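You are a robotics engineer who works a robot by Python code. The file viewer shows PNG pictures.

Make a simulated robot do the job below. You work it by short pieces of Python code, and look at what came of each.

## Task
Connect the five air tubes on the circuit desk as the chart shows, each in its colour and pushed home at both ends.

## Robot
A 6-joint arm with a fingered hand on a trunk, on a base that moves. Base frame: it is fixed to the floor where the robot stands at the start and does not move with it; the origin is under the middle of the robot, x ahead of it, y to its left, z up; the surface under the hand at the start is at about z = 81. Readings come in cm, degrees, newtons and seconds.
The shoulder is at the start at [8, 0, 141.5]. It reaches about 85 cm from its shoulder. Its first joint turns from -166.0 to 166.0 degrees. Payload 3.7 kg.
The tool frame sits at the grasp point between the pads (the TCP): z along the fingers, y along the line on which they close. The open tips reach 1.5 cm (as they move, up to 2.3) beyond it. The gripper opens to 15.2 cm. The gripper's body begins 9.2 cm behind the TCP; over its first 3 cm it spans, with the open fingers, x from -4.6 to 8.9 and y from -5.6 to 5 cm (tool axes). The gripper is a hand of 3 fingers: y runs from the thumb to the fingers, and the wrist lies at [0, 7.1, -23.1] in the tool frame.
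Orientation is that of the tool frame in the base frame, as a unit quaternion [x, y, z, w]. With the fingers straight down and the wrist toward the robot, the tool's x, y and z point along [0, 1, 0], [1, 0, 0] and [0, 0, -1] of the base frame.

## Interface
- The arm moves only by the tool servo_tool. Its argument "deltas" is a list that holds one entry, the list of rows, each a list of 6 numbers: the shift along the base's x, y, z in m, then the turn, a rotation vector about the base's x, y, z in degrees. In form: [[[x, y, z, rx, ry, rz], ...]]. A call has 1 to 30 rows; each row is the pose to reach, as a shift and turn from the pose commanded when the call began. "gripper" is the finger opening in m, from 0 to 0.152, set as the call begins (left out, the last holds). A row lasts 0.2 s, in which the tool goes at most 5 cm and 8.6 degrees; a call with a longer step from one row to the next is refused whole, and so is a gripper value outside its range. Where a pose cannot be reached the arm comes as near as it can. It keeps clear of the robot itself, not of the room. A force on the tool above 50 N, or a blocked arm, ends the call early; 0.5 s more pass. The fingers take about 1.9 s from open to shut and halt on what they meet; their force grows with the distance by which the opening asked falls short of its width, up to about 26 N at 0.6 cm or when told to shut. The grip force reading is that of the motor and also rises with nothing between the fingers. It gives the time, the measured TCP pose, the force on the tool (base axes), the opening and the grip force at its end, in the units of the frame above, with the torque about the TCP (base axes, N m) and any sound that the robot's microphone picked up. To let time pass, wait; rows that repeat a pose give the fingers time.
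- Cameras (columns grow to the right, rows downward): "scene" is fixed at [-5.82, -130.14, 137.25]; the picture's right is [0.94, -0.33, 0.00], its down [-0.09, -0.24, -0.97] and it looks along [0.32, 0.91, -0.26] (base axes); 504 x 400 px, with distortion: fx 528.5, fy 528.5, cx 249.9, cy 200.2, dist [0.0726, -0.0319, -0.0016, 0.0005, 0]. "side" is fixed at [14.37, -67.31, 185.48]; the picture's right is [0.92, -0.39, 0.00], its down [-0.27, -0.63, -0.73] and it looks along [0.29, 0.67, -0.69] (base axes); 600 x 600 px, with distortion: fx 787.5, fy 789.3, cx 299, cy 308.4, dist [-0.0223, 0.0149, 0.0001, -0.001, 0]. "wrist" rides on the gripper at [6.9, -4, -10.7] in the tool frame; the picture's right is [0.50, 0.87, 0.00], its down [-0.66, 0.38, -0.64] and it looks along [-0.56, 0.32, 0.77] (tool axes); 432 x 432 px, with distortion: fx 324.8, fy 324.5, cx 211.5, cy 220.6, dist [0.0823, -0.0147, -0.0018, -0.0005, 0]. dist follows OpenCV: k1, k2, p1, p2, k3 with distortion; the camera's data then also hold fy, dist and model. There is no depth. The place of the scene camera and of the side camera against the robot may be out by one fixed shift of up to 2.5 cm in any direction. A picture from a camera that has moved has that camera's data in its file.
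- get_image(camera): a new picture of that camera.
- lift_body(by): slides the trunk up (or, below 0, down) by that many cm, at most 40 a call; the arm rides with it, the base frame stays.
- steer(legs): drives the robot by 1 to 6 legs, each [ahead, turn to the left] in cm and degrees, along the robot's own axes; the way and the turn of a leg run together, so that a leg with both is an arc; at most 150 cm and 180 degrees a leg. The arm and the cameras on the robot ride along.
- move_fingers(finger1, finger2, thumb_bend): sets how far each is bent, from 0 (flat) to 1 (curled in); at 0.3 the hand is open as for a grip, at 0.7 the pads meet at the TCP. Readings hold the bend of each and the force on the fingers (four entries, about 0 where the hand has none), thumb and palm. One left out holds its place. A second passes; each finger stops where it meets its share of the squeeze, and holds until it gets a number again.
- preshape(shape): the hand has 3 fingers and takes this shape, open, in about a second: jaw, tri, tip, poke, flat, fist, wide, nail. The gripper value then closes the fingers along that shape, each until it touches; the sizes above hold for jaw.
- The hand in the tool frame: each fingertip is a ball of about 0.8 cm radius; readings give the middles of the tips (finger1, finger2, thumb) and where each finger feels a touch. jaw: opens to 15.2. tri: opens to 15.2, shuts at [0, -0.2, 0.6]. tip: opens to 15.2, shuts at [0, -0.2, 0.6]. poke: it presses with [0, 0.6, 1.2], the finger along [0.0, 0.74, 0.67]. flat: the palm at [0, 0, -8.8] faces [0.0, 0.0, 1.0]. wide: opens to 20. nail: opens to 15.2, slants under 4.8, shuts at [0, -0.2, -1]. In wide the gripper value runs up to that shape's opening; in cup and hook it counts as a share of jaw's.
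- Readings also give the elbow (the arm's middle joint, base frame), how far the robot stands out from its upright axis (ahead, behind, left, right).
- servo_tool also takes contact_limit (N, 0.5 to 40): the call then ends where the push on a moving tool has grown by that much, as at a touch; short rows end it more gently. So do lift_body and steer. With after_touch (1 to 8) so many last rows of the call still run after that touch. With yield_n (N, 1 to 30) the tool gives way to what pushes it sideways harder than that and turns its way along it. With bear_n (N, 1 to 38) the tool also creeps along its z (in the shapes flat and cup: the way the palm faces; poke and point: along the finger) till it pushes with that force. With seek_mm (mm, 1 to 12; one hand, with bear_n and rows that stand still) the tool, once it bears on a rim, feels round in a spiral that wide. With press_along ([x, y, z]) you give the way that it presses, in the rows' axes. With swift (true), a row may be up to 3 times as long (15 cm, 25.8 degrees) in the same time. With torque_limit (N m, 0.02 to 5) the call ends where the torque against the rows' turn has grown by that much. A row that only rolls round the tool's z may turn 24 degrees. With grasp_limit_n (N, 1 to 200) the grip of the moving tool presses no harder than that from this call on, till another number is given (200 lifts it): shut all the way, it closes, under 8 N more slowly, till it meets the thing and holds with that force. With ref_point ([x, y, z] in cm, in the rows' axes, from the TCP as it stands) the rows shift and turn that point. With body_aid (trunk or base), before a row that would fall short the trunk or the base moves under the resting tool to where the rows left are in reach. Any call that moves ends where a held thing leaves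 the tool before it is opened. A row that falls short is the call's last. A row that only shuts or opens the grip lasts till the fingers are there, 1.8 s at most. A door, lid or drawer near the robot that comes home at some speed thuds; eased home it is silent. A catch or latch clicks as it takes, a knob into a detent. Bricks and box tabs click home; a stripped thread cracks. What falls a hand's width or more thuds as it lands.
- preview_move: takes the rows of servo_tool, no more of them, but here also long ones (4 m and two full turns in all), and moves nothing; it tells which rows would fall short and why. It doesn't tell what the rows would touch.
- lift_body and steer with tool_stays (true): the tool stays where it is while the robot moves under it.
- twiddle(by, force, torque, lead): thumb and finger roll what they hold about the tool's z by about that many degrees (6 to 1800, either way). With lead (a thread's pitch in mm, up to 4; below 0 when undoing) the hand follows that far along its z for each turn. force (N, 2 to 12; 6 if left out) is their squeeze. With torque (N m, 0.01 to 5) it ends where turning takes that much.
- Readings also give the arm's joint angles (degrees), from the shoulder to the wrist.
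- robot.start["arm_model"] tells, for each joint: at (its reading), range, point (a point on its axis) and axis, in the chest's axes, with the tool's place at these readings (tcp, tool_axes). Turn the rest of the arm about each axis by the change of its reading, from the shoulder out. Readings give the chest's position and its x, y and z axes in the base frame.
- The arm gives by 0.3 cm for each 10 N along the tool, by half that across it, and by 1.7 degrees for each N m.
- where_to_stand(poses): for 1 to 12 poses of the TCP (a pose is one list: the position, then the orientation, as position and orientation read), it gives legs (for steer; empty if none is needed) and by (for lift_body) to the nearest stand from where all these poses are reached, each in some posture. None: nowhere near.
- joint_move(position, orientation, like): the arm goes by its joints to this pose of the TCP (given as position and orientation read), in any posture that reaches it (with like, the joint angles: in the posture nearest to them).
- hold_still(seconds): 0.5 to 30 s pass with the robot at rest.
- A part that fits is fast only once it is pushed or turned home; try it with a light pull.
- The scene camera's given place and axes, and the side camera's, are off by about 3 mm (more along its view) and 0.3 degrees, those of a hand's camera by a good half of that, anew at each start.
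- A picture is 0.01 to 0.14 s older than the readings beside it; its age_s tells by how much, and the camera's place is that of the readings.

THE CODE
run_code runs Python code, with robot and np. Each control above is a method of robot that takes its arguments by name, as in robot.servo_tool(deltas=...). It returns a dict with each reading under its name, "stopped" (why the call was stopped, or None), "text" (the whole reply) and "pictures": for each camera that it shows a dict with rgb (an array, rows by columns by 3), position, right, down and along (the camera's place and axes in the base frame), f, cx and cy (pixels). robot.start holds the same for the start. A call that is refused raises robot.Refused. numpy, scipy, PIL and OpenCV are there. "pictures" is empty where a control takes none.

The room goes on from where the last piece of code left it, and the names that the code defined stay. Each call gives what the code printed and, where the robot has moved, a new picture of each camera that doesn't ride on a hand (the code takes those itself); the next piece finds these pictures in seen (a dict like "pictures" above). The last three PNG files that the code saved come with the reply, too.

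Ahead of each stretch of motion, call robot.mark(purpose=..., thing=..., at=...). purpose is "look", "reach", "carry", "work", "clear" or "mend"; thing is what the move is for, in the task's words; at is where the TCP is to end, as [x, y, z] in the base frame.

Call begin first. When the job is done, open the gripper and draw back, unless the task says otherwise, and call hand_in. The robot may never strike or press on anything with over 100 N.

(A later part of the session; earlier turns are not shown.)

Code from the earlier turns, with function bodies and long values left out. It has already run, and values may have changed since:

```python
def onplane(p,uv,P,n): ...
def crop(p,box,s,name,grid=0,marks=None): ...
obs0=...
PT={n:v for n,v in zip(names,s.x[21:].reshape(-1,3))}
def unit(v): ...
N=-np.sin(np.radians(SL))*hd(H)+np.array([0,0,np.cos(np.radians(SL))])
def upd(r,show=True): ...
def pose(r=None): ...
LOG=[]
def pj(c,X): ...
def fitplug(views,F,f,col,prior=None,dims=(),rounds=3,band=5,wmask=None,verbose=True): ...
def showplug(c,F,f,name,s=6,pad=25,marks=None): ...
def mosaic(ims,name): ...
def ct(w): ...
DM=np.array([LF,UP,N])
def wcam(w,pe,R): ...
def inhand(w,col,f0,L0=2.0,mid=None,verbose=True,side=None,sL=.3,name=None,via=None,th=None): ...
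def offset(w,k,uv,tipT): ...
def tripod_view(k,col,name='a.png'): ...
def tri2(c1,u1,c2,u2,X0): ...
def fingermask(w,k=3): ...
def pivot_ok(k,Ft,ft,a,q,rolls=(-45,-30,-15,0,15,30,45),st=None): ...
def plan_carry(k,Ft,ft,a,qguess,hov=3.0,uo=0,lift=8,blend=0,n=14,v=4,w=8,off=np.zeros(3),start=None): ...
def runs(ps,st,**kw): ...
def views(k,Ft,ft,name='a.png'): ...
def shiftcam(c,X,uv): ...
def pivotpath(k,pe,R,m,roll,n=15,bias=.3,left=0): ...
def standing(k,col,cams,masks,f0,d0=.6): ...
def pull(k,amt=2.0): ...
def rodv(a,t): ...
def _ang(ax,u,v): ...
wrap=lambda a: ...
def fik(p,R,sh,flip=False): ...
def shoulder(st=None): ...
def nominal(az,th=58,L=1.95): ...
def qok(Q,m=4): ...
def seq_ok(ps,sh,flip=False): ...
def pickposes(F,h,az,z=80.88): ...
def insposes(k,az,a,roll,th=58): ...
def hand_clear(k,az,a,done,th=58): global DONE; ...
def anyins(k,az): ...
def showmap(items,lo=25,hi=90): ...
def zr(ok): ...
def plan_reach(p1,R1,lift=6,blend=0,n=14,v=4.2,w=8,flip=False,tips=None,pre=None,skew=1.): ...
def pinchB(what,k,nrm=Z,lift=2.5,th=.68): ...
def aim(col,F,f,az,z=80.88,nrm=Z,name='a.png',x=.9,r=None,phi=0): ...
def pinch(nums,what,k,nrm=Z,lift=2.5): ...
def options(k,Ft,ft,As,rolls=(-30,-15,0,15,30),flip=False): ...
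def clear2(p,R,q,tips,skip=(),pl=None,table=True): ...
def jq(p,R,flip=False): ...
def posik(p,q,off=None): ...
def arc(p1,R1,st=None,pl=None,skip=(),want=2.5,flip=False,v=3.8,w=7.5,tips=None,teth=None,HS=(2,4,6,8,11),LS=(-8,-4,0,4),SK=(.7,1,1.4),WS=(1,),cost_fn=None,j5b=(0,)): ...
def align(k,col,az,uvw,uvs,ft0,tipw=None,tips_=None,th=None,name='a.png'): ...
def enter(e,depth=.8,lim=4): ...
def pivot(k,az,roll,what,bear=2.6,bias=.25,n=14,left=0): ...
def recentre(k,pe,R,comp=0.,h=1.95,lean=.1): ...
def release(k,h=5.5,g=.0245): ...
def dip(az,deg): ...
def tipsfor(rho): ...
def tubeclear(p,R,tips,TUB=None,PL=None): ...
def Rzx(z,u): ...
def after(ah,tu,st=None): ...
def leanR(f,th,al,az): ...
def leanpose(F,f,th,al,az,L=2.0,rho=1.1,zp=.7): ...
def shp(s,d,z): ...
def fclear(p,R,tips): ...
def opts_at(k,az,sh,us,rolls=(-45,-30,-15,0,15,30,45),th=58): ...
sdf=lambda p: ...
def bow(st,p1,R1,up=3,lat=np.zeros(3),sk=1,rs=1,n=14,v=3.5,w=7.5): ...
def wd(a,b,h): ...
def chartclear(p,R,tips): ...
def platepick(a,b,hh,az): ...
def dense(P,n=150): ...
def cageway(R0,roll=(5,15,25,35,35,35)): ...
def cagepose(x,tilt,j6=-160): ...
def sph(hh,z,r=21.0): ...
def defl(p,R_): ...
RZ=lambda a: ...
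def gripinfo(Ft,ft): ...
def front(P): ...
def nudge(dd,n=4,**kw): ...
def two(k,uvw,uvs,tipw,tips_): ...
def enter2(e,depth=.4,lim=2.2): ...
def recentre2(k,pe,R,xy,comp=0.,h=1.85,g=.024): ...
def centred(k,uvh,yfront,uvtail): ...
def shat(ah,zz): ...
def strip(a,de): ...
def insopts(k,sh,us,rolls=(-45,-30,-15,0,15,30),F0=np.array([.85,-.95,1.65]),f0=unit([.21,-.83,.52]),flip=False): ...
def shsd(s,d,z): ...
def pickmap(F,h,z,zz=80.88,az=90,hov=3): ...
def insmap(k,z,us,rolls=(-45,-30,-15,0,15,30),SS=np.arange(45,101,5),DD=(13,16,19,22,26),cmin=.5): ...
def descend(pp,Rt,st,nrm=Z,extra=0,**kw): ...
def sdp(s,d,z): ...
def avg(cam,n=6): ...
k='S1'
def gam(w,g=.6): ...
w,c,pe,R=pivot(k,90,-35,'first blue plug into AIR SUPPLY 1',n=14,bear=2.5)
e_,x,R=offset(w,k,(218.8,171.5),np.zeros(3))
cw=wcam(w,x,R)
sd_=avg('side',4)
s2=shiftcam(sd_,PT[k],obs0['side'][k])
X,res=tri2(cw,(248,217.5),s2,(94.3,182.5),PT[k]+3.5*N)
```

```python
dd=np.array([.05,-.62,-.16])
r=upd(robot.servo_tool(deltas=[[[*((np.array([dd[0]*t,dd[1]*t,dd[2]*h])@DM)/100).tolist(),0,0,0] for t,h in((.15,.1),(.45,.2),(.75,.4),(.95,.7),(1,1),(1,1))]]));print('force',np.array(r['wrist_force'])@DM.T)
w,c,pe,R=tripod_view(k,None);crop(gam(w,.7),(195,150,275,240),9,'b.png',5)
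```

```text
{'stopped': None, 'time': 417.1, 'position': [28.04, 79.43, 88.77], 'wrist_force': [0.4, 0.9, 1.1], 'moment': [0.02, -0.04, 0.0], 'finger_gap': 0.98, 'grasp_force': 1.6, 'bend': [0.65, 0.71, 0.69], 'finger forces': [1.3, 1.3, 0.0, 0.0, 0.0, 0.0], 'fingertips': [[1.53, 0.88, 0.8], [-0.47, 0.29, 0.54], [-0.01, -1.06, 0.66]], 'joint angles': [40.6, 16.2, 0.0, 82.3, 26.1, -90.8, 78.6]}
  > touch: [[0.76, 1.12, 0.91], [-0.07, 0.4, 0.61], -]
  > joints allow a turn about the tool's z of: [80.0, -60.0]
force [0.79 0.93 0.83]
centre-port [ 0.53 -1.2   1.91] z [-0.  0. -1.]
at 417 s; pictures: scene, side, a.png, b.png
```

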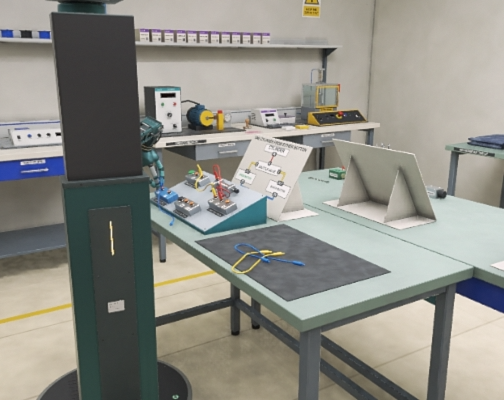

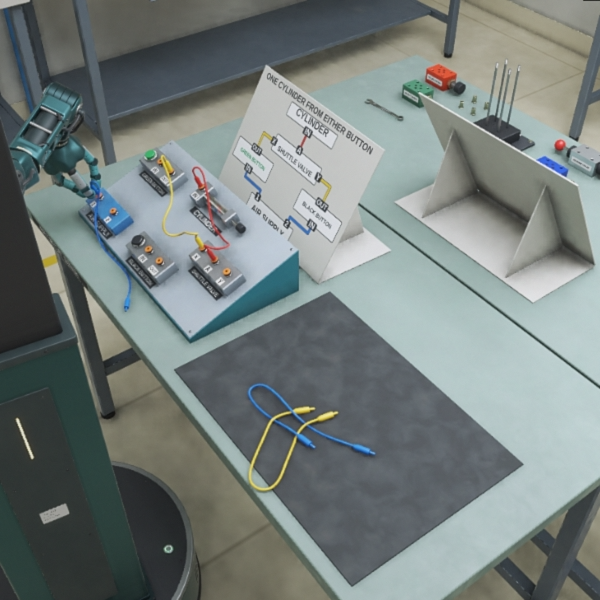

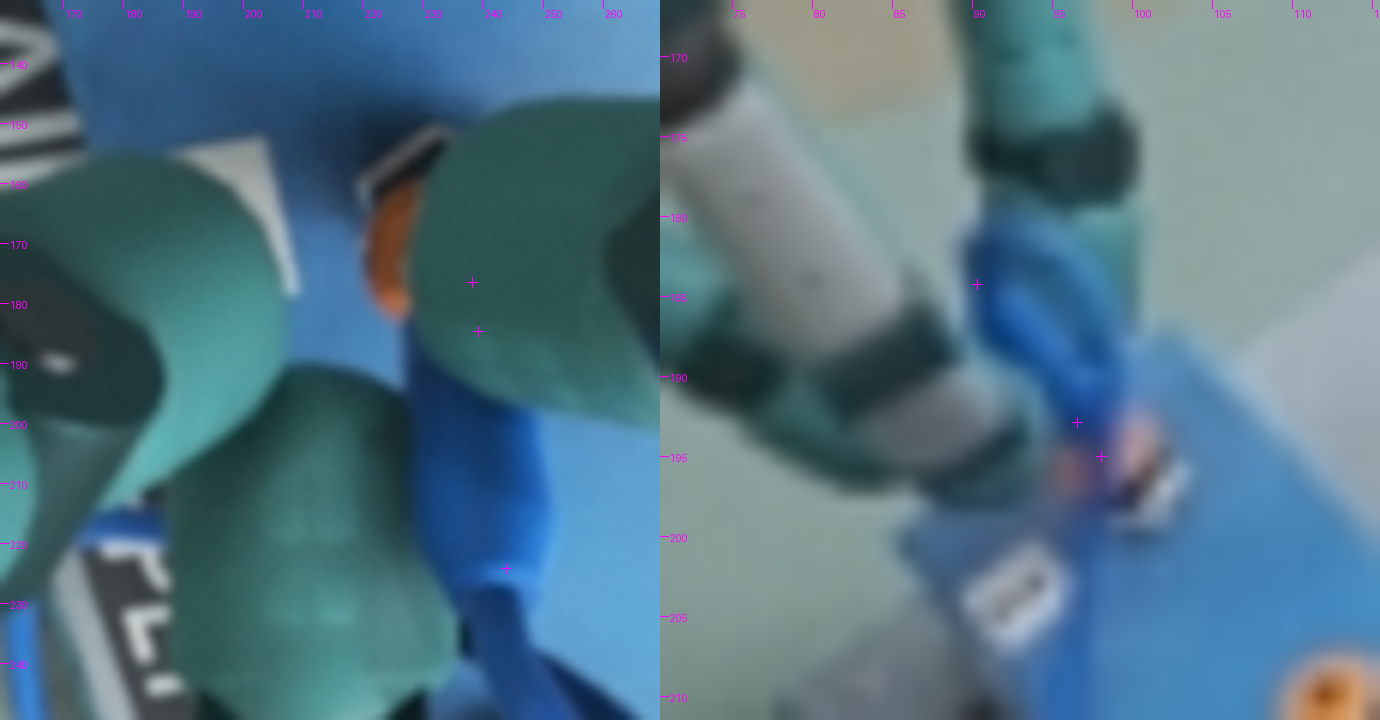

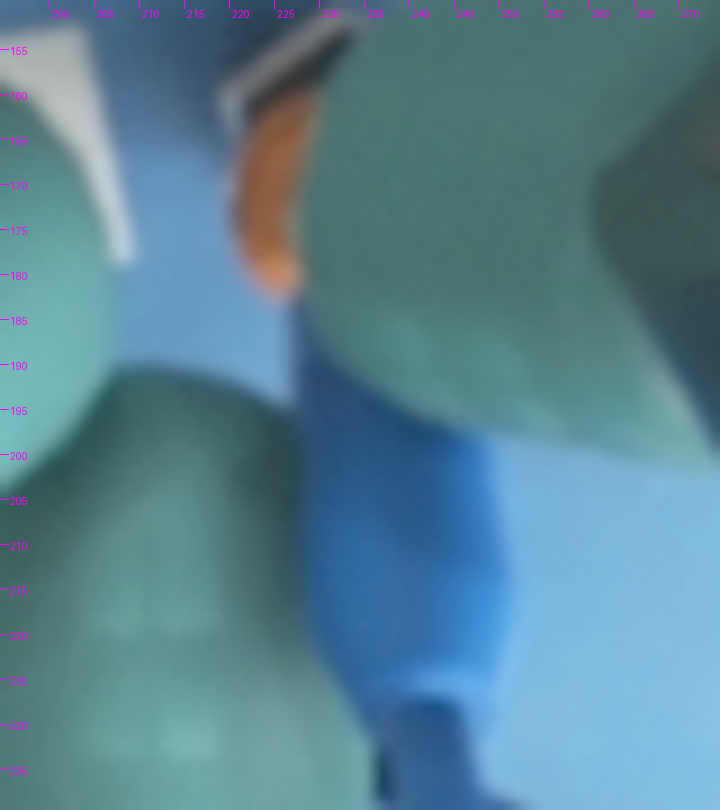

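```python
e_,x,R=offset(w,k,(233.1,172),np.zeros(3));cw=wcam(w,x,R);sd_=avg('side',6);s2=shiftcam(sd_,PT[k],obs0['side'][k]);sc_=avg('scene',6)
X,res=tri2(cw,(241.5,228.5),s2,(90.6,184.5),PT[k]+3.5*N);print('tail',(X-PT[k])@DM.T,res,'in tool',R.T@(X-x),'port in tool',R.T@(PT[k]-x))
for h in(3.4,3.55,3.7): 
    T=onplane(cw,(241.5,228.5),PT[k]+h*N,N);print(h,(T-PT[k])@DM.T,pj(s2,T))
M=np.array([PT[k]+h*N for h in(0,.7,3.5)])
mosaic([crop(sd_,(84,174,108,202),28,None,2,marks=pj(s2,M)),crop(sc_,(150,170,172,192),35,None,2,marks=pj(sc_,M))],'a.png')
```

```text
tip-port [ 0.32 -0.99  2.65] (readings only [ 0.54 -1.2   2.53] )
tail [-0.34  0.08  3.71] [-0.21  0.02  0.44 -0.34] in tool [ 0.18  1.25 -1.05] port in tool [0.4  0.95 2.65]
3.4 [-0.62  0.08  3.4 ] [[ 92.07 185.9 ]]
3.55 [-0.48  0.08  3.55] [[ 91.48 185.13]]
3.7 [-0.35  0.09  3.7 ] [[ 90.89 184.35]]
at 417 s; pictures: a.png
```

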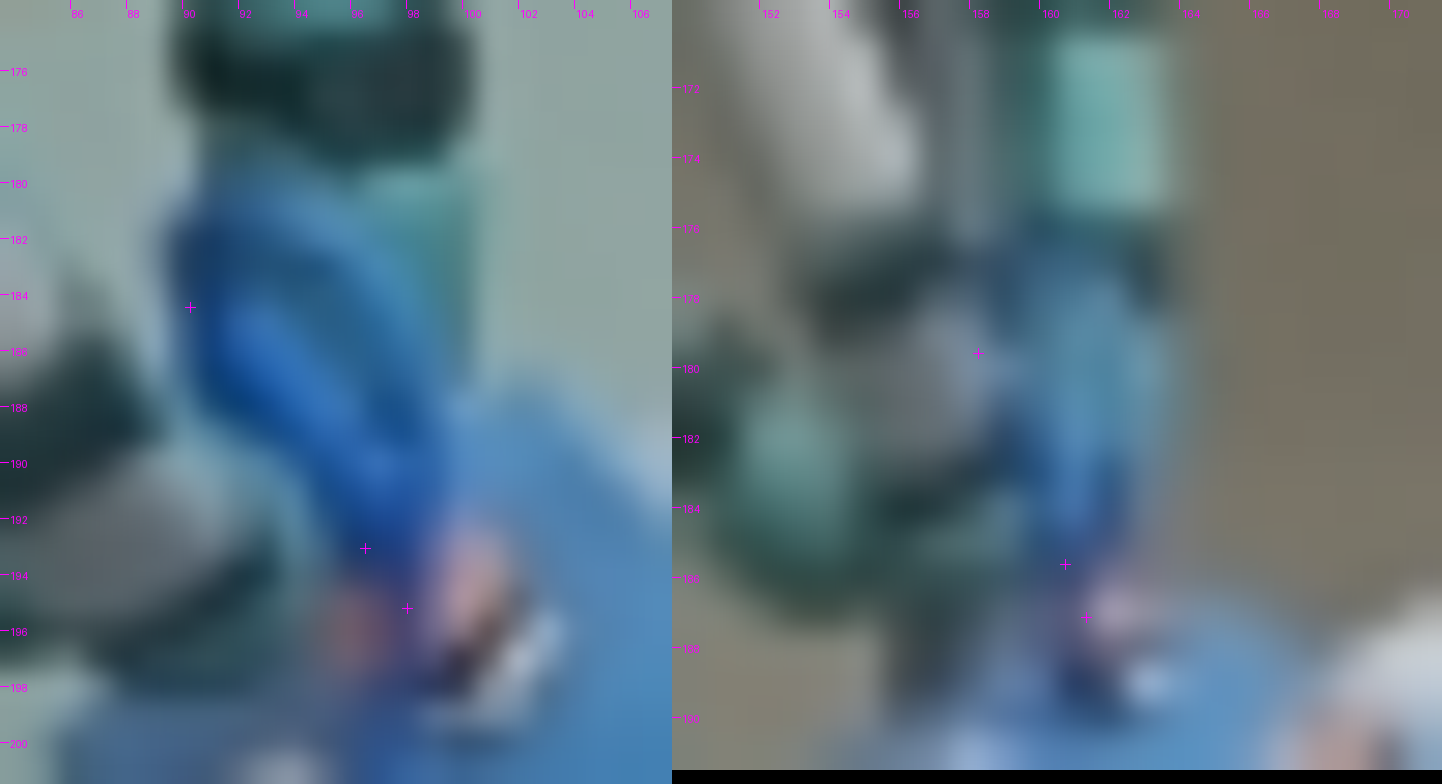

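```python
L=[R@np.array([a_,b_,0]) for a_,b_ in((.15,.1),(.3,.55),(.35,.9),(.35,1.02),(.35,1.02))]
r=upd(robot.servo_tool(deltas=[[[*((x_-(x_@N)*N)/100).tolist(),0,0,0] for x_ in L]],gripper=.0165))
w,c,pe,R=tripod_view(k,None);print('port axis in tool',R.T@(PT[k]-pe));crop(gam(w,.7),(170,145,250,240),9,'b.png',5)
```

```text
{'stopped': None, 'time': 418.6, 'position': [29.05, 79.41, 89.06], 'wrist_force': [-0.6, 0.9, -1.0], 'moment': [-0.03, -0.02, 0.01], 'finger_gap': 1.73, 'grasp_force': 0.0, 'bend': [0.65, 0.66, 0.65], 'finger forces': [0.0, 0.1, 0.0, 0.1, 0.1, 0.1], 'fingertips': [[1.54, 0.91, 0.64], [-1.39, 0.88, 0.59], [0.01, -1.67, 0.6]], 'joint angles': [41.9, 17.1, 0.0, 81.4, 26.3, -91.4, 77.5]}
  > joints allow a turn about the tool's z of: [80.0, -60.0]
centre-port [ 0.2  -0.17  1.81] z [-0.01  0.   -1.  ]
port axis in tool [-0.03  0.25  2.43]
at 419 s; pictures: scene, side, a.png, b.png
```

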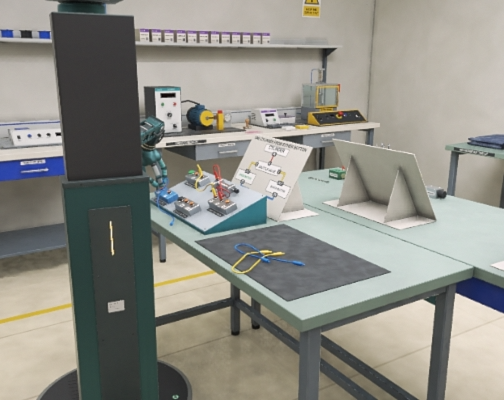

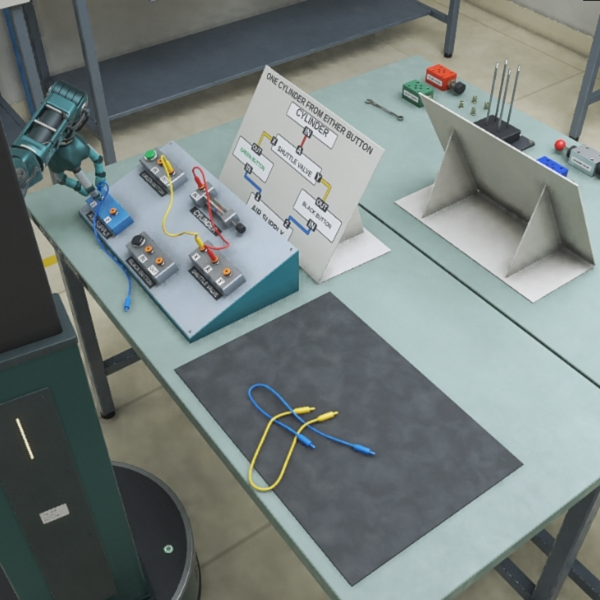

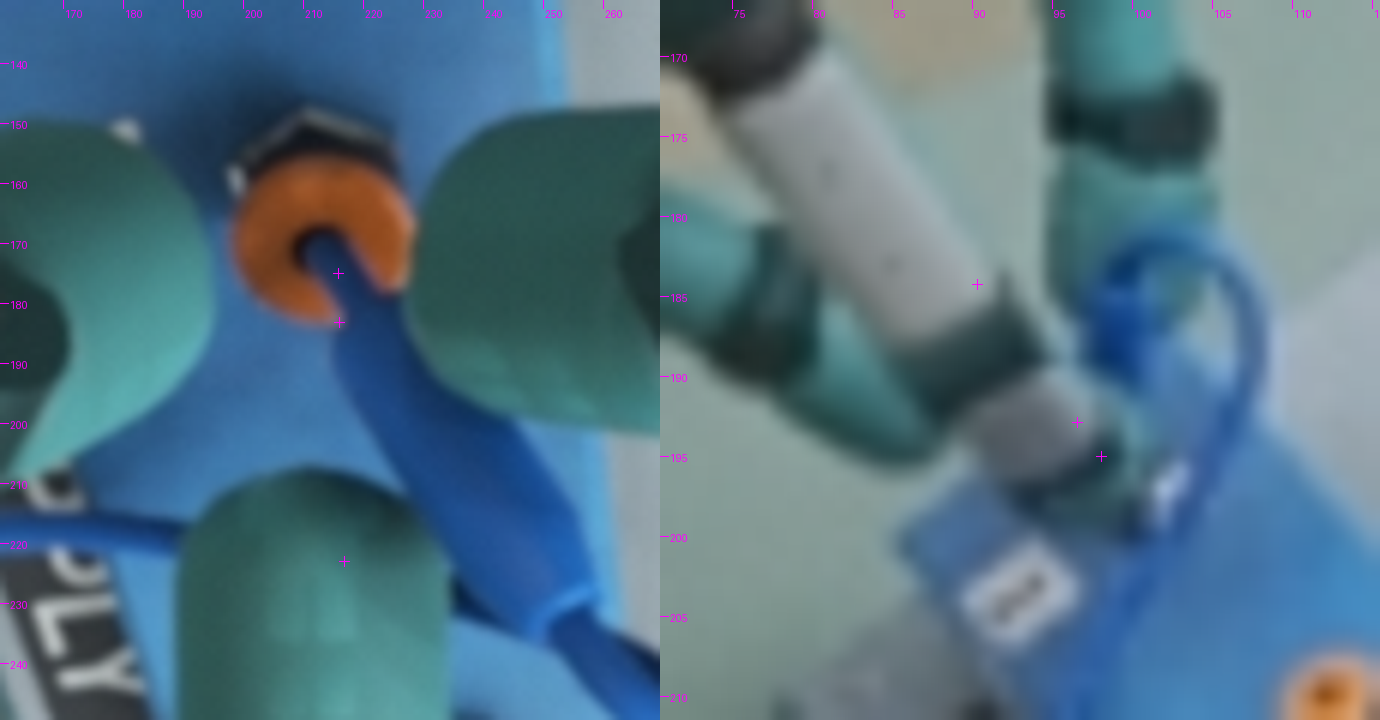

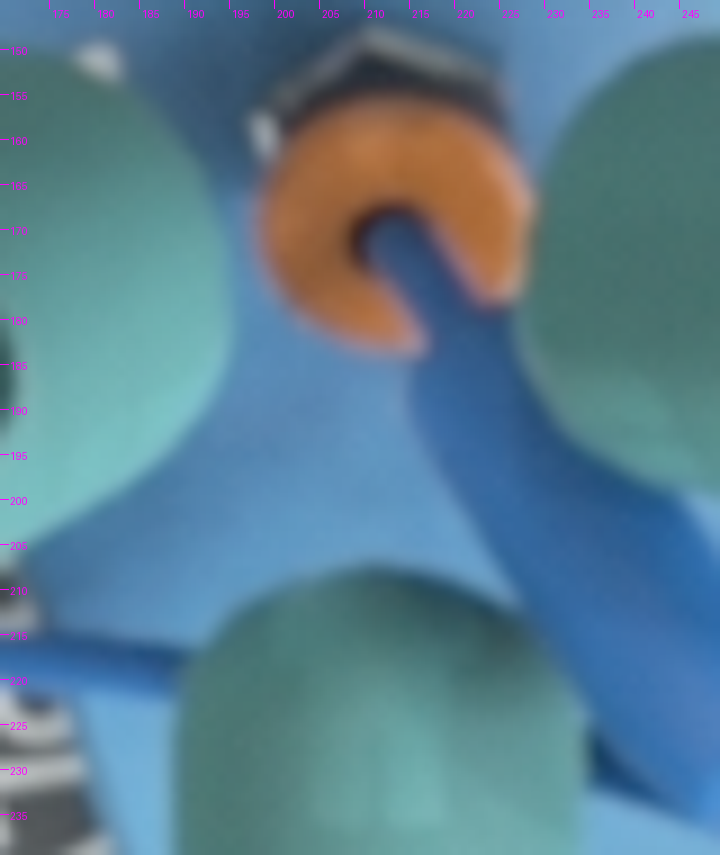

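```python
e_,x,R=offset(w,k,(212.7,170.7),np.zeros(3));cw=wcam(w,x,R);sd_=avg('side',6);s2=shiftcam(sd_,PT[k],obs0['side'][k]);sc_=avg('scene',6)
X,res=tri2(cw,(254,233),s2,(99.4,185),PT[k]+3.5*N);print('tail',(X-PT[k])@DM.T,np.linalg.norm(X-PT[k]),res,'in tool',R.T@(X-x),'port in tool',R.T@(PT[k]-x))
d=unit(X-PT[k]);Fp,fp=fitplug([cw],PT[k]+.95*d,-d,'b',lambda F_,f_:np.tile(((PT[k]-F_)-((PT[k]-F_)@f_)*f_)/.07,20),wmask=[fingermask(w,5)],band=4,verbose=False)
print('fit gap %.2f tilt %.1f'%((PT[k]-Fp)@fp,np.degrees(np.arccos(-fp@N))),(-fp)@DM.T)
for dd_ in(d,-fp):
    a=R.T@(PT[k]-x);dt=R.T@dd_;print('axis at tips',a+dt*(.62-a[2])/dt[2],'dir tool',dt)
mosaic([showplug(cw,Fp,fp,None,6,25),crop(sd_,(86,174,112,202),24,None,2,marks=pj(s2,np.array([Fp,Fp-2.8*fp,PT[k]])))],'a.png')
```

```text
tip-port [ 0.01 -0.06  2.54] (readings only [ 0.2  -0.17  2.43] )
tail [-1.46  1.48  3.09] 3.7252726678106454 [-0.34  0.02  0.67 -0.55] in tool [-0.13  2.13 -0.54] port in tool [0.04 0.03 2.54]
fit gap 1.14 tilt 25.8 [-0.25  0.36  0.9 ]
axis at tips [-0.06  1.34  0.62] dir tool [-0.04  0.56 -0.83]
axis at tips [0.12 0.97 0.62] dir tool [ 0.04  0.44 -0.9 ]
at 419 s; pictures: a.png
```

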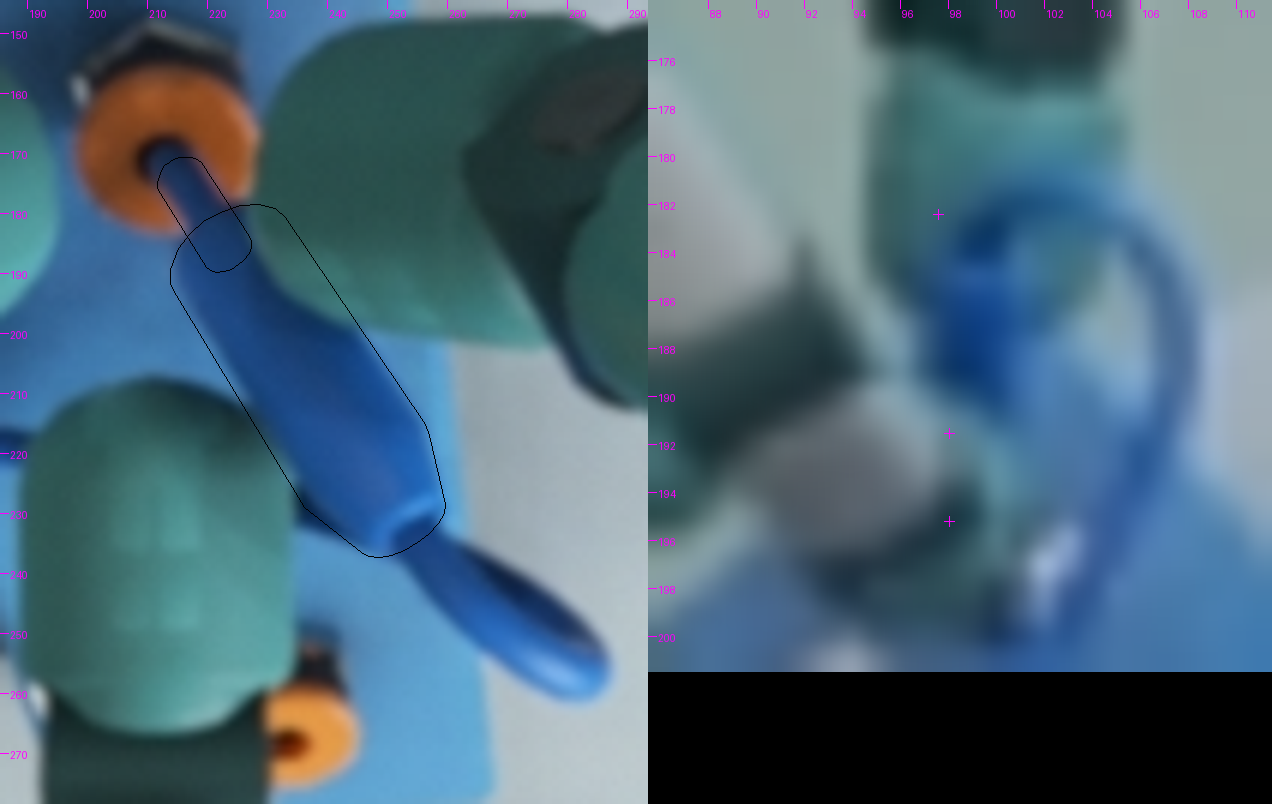

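```python
robot.mark(purpose='mend',thing='first blue plug leaning in AIR SUPPLY 1',at=(pose()[0]+R@np.array([0,1.1,0])).tolist())
L=[R@np.array([a_,b_,0]) for a_,b_ in((0,0),(0,.05),(0,.3),(0,.7),(0,1.0),(0,1.1),(0,1.1))]
r=upd(robot.servo_tool(deltas=[[[*((x_-(x_@N)*N)/100).tolist(),0,0,0] for x_ in L]],gripper=.021))
w,c,pe,R=tripod_view(k,None);print('port axis in tool',R.T@(PT[k]-pe));crop(gam(w,.7),(160,145,270,260),7,'b.png',5)
```

```text
{'stopped': None, 'time': 420.4, 'position': [30.0, 78.85, 89.34], 'wrist_force': [0.8, 0.4, -0.5], 'moment': [-0.02, 0.02, 0.01], 'finger_gap': 2.19, 'grasp_force': 0.2, 'bend': [0.65, 0.65, 0.64], 'finger forces': [0.0, 0.0, 0.0, 0.0, 0.1, 0.0], 'fingertips': [[1.58, 1.09, 0.63], [-1.59, 0.89, 0.56], [-0.03, -1.95, 0.56]], 'joint angles': [43.5, 17.6, 0.0, 81.3, 26.5, -92.3, 76.3]}
  > joints allow a turn about the tool's z of: [80.0, -60.0]
centre-port [-0.57  0.71  1.79] z [-0.01  0.   -1.  ]
port axis in tool [-0.02 -0.92  2.41]
at 420 s; pictures: scene, side, a.png, b.png
```

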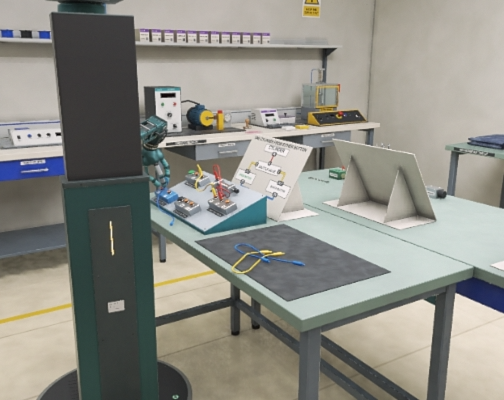

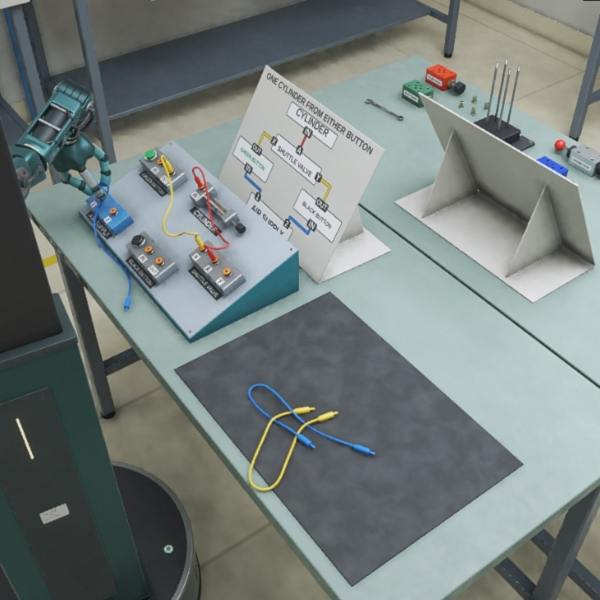

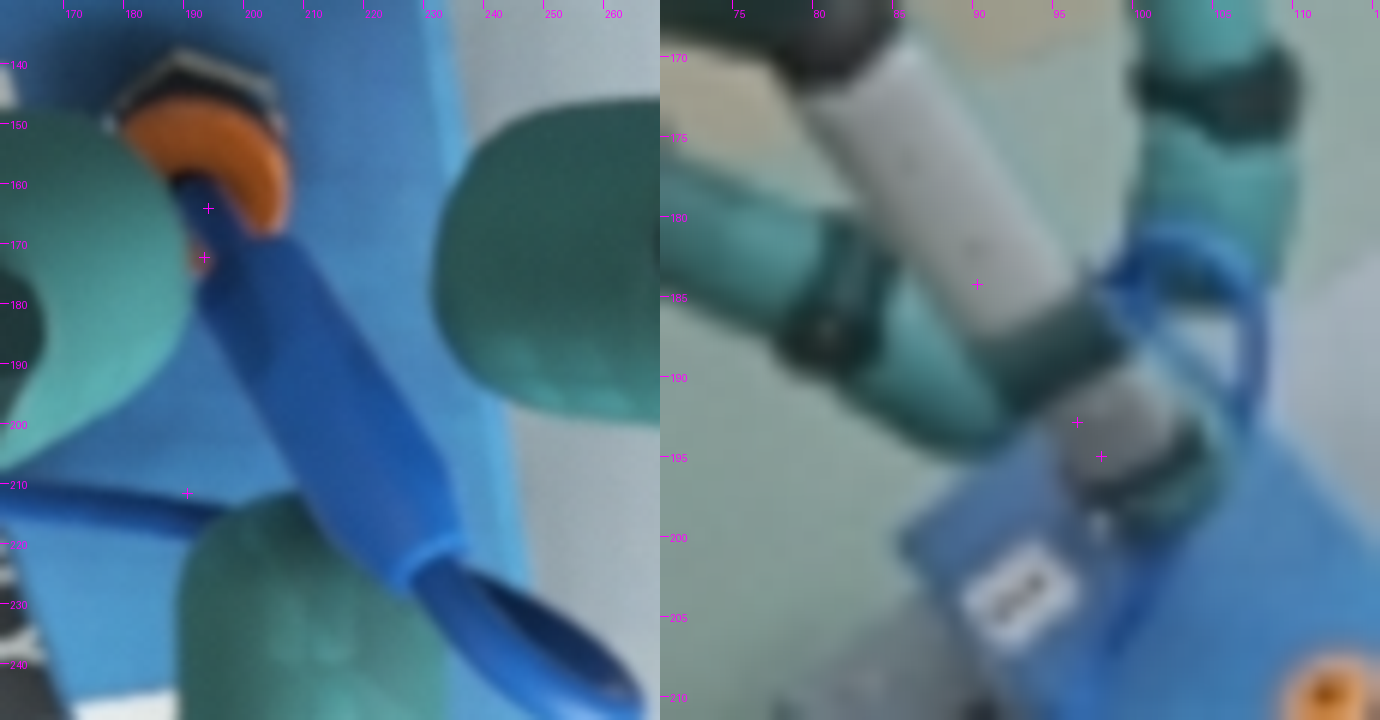

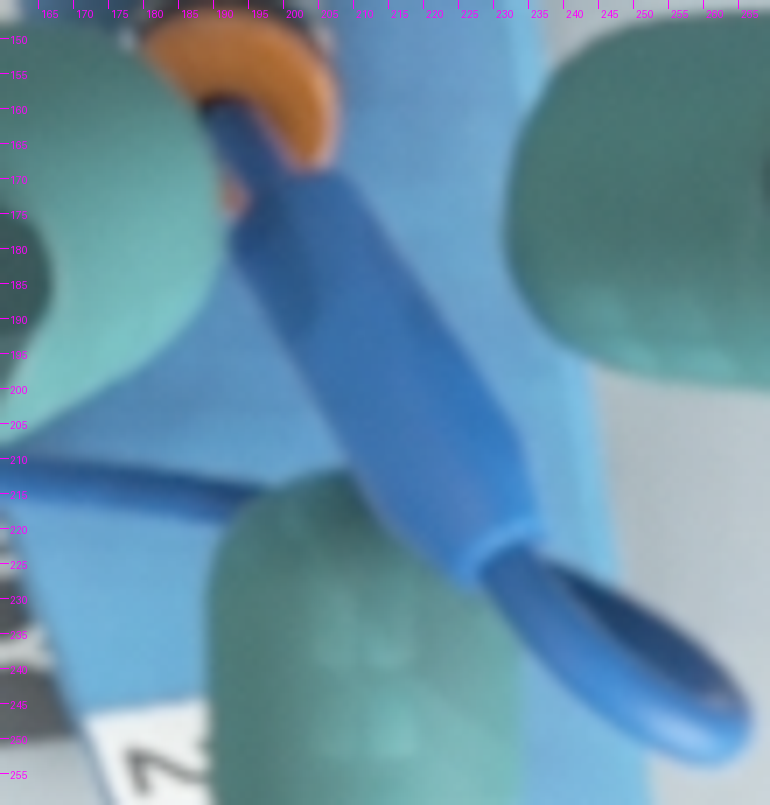

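```python
e_,x,R=offset(w,k,(191.5,161.3),np.zeros(3));a=R.T@(PT[k]-x);print('port in tool',a)
sh=np.array([a[0],a[1]-.12,.15])
L=[R@(sh*t) for t in(0,.06,.22,.45,.7,.9,1,1)]
r=upd(robot.servo_tool(deltas=[[[*(x_/100).tolist(),0,0,0] for x_ in L]],gripper=.012))
w,c,pe,R=tripod_view(k,None);print('port axis in tool',R.T@(PT[k]-pe));crop(gam(w,.7),(170,145,260,245),8,'b.png',5)
```

```text
tip-port [-0.7   0.81  2.47] (readings only [-0.56  0.71  2.41] )
port in tool [ 0.02 -1.08  2.47]
{'stopped': None, 'time': 422.4, 'position': [29.06, 79.33, 88.96], 'wrist_force': [0.5, 0.3, 0.4], 'moment': [0.0, 0.01, -0.02], 'finger_gap': 1.3, 'grasp_force': 0.0, 'bend': [0.67, 0.67, 0.66], 'finger forces': [0.2, 0.1, 0.1, 0.1, 0.0, 0.0], 'fingertips': [[1.3, 0.73, 0.59], [-1.35, 0.69, 0.57], [0.02, -1.37, 0.61]], 'joint angles': [41.9, 17.1, 0.0, 81.2, 26.3, -91.2, 77.5]}
  > joints allow a turn about the tool's z of: [80.0, -60.0]
centre-port [ 0.19 -0.26  1.73] z [-0.01  0.   -1.  ]
port axis in tool [0.03 0.32 2.35]
at 422 s; pictures: scene, side, a.png, b.png
```

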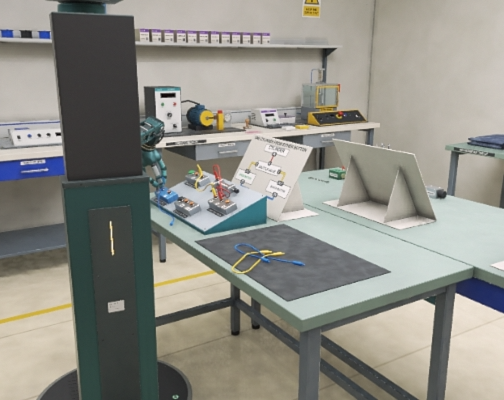

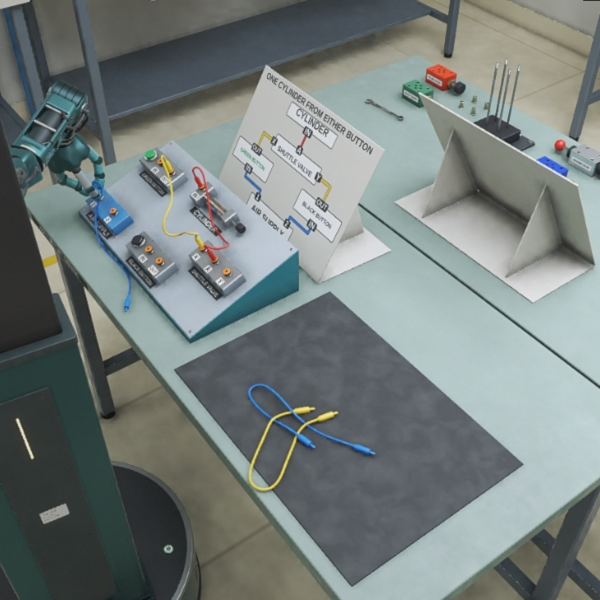

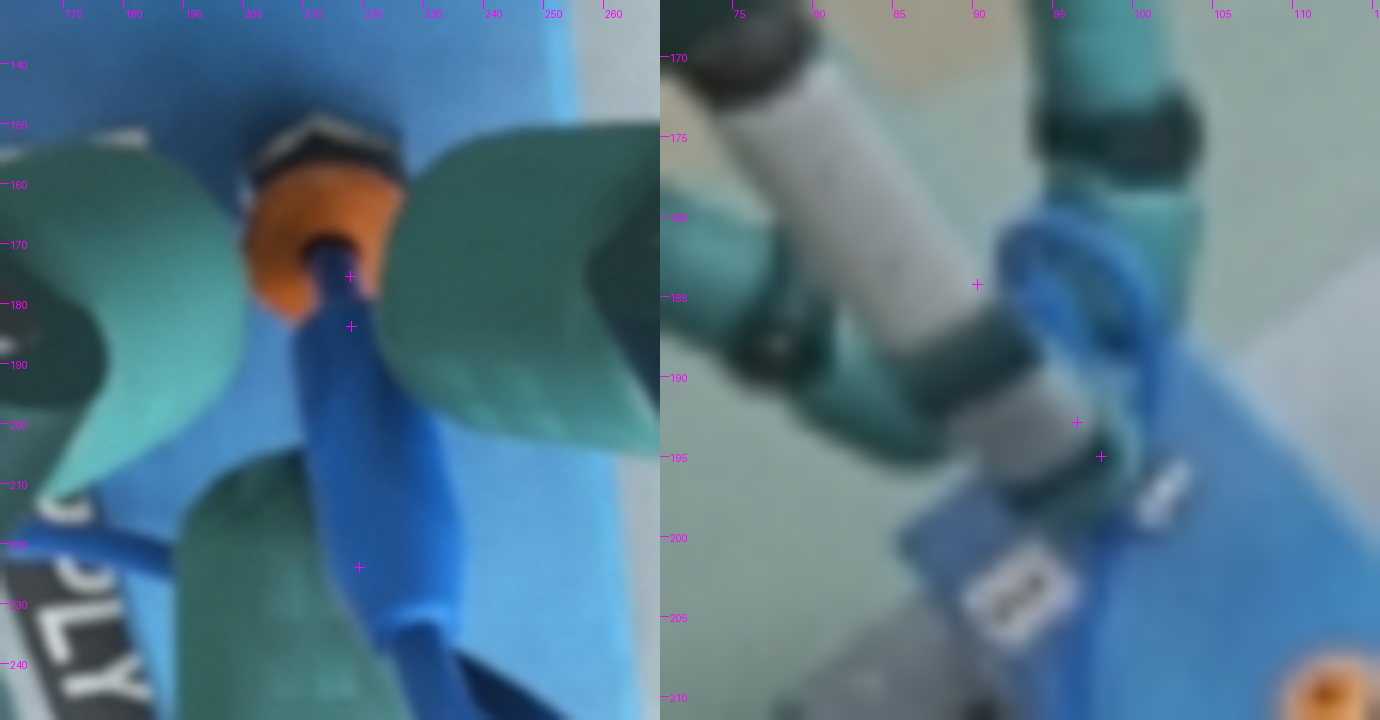

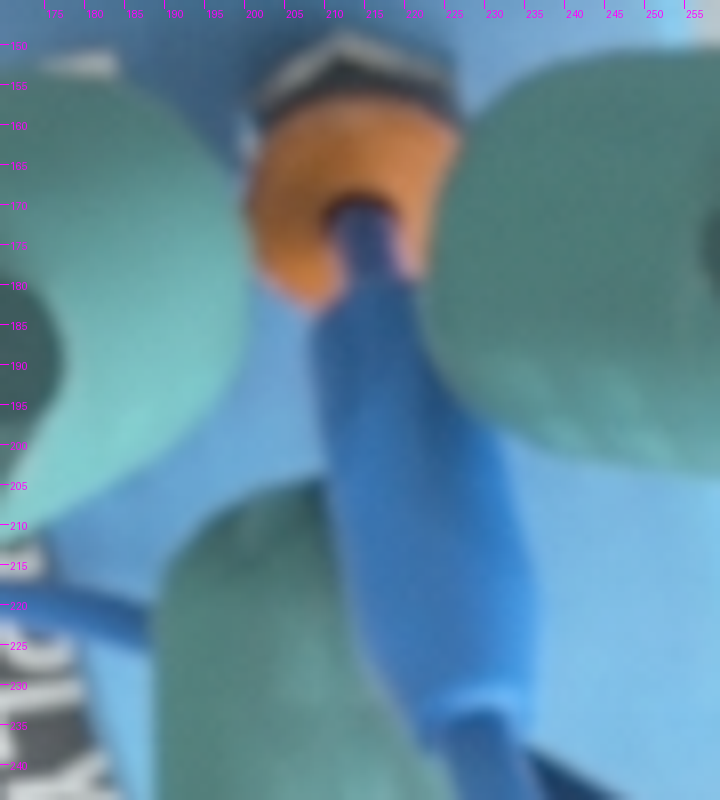

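```python
ax=centred(k,(214.7,172.3),178.8,(229.3,235))
e_,x,R=offset(w,k,(214.7,172.3),np.zeros(3));a=R.T@(PT[k]-x);print('port in tool',a)
```

```text
gap 0.91 tilt 13.4 axis at tips [-0.04  0.49  0.62] port [0.11 0.1  2.35] [-0.37  0.01  0.16  0.78]
tip-port [ 0.04 -0.15  2.43] (readings only [ 0.2  -0.27  2.35] )
port in tool [0.07 0.13 2.43]
at 422 s; pictures: none, as the robot has not moved
```

```python
L=[R@np.array([0,b_,h_]) for b_,h_ in((.1,.08),(.14,.15),(.14,.15),(.14,.15))]
r=upd(robot.servo_tool(deltas=[[[*(x_/100).tolist(),0,0,0] for x_ in L]],gripper=0,grasp_limit_n=200));print('force',np.array(r['wrist_force'])@DM.T)
w,c,pe,R=tripod_view(k,None);crop(gam(w,.7),(170,145,260,245),8,'b.png',5)
```

```text
{'stopped': None, 'time': 423.7, 'position': [29.37, 79.16, 88.76], 'wrist_force': [-0.1, -0.1, 0.1], 'moment': [-0.07, 0.01, 0.01], 'finger_gap': 0.62, 'grasp_force': 25.9, 'bend': [0.68, 0.69, 0.72], 'finger forces': [21.6, 20.3, 0.0, 0.0, 16.5, 0.0], 'fingertips': [[1.13, 0.59, 0.46], [-0.94, 0.47, 0.54], [-0.01, -0.43, 0.29]], 'joint angles': [42.2, 17.3, 0.0, 80.7, 26.4, -91.1, 77.0]}
  > mean force: [0.13, 0.24, 0.26]
  > touch: [[0.63, 0.61, 0.64], [-0.36, 0.59, 0.41], [0.07, 0.12, 0.46]]
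  > joints allow a turn about the tool's z of: [80.0, -70.0]
force [-0.07 -0.08  0.13]
centre-port [-0.   -0.09  1.49] z [-0.01  0.   -1.  ]
at 424 s; pictures: scene, side, a.png, b.png
```

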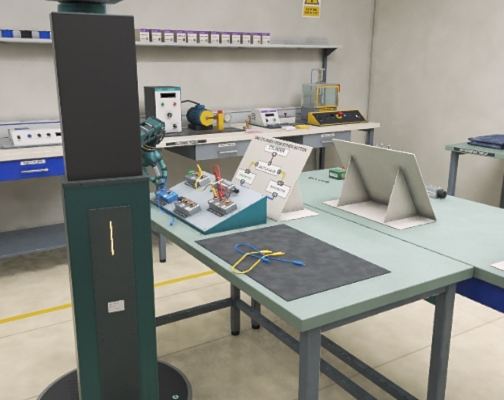

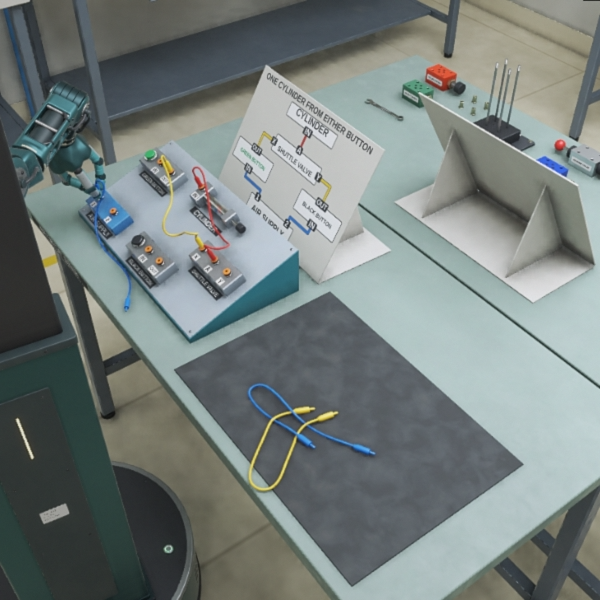

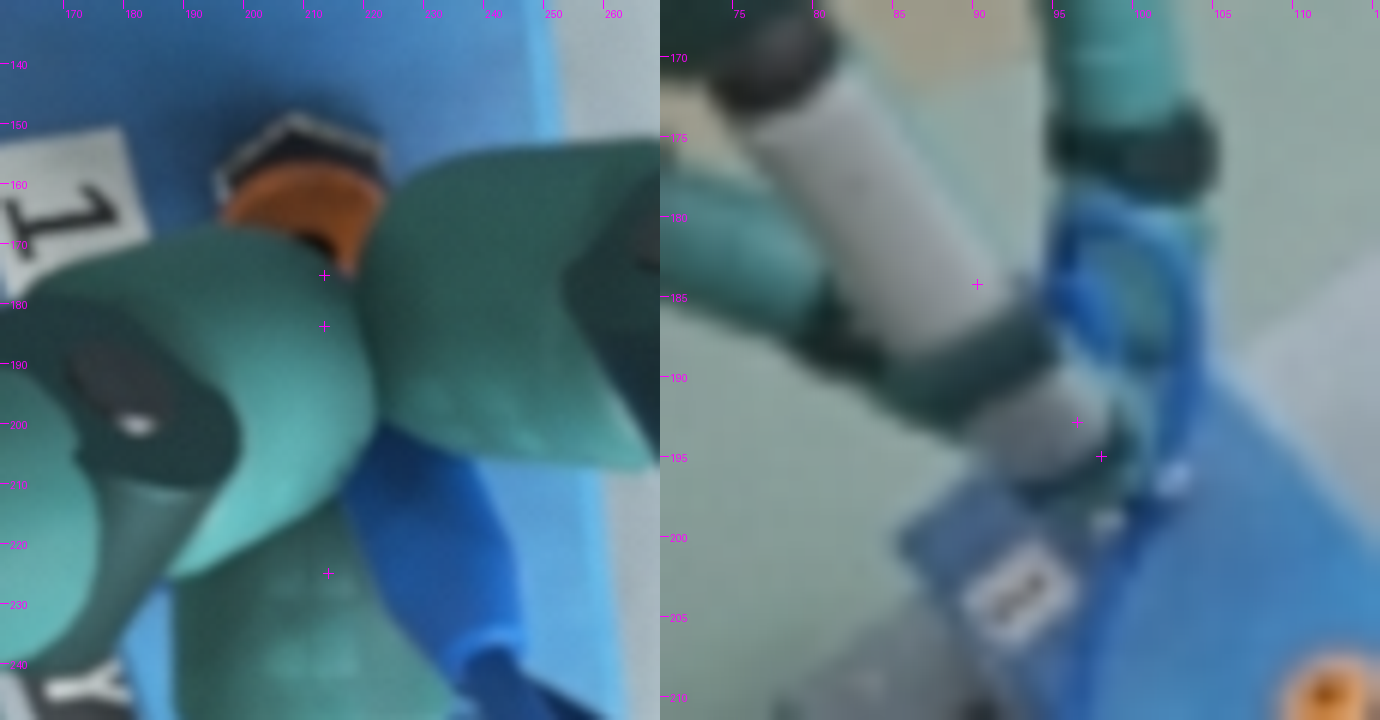

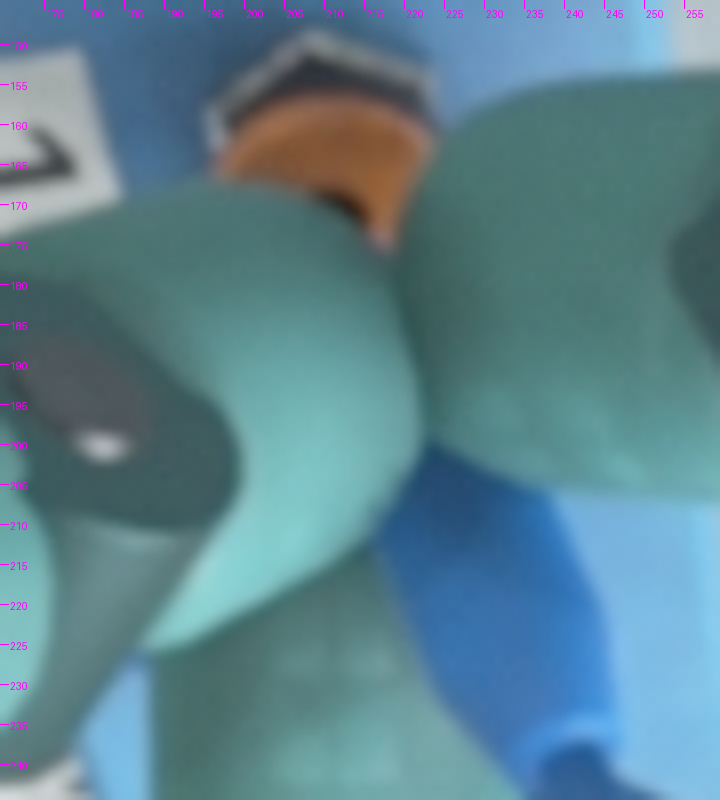

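```python
e_,x,R=offset(w,k,(210.8,172.0),np.zeros(3));cw=wcam(w,x,R);sd_=avg('side',6);s2=shiftcam(sd_,PT[k],obs0['side'][k]);sc_=avg('scene',6)
X,res=tri2(cw,(241,239.5),s2,(95.8,184.7),PT[k]+3.5*N);Tt=R.T@(X-x);a=R.T@(PT[k]-x);print('tail',(X-PT[k])@DM.T,np.linalg.norm(X-PT[k]),res,'in tool',Tt,'port in tool',a)
m=np.array([.12,.6,.52]);d=unit(m-Tt);print('dir',d,'tip',Tt+3.76*d,'tip-port',(R@(Tt+3.76*d-a))@DM.T)
for L0 in(.7,):
    Fq,fq=inhand(w,'b',d,L0,m,sL=.6);print('tip-port',(R@(Fq+.96*fq-a))@DM.T)
mosaic([showplug(ct(w),Fq,fq,None,6,25),crop(sd_,(86,174,112,202),24,None,2,marks=pj(s2,np.array([x+R@Fq,x+R@(Fq-2.8*fq),PT[k]])))],'a.png');crop(sc_,(150,170,172,192),35,'b.png',2)
```

```text
tip-port [-0.15  0.01  2.19] (readings only [ 0.   -0.09  2.11] )
tail [-1.18  0.98  3.49] 3.8158597492930513 [-0.55  0.04  1.18 -0.89] in tool [-0.16  1.42 -1.29] port in tool [ 0.12 -0.11  2.19]
dir [ 0.14 -0.41  0.9 ] tip [ 0.36 -0.11  2.1 ] tip-port [0.19 0.16 0.09]
F [0.09 0.22 1.29] tip [ 0.14 -0.11  2.07] theta 23.3 az -80.9 L 0.85 off [0.09 0.05 0.01]
tip-port [ 0.05 -0.01  0.02]
at 424 s; pictures: a.png, b.png
```

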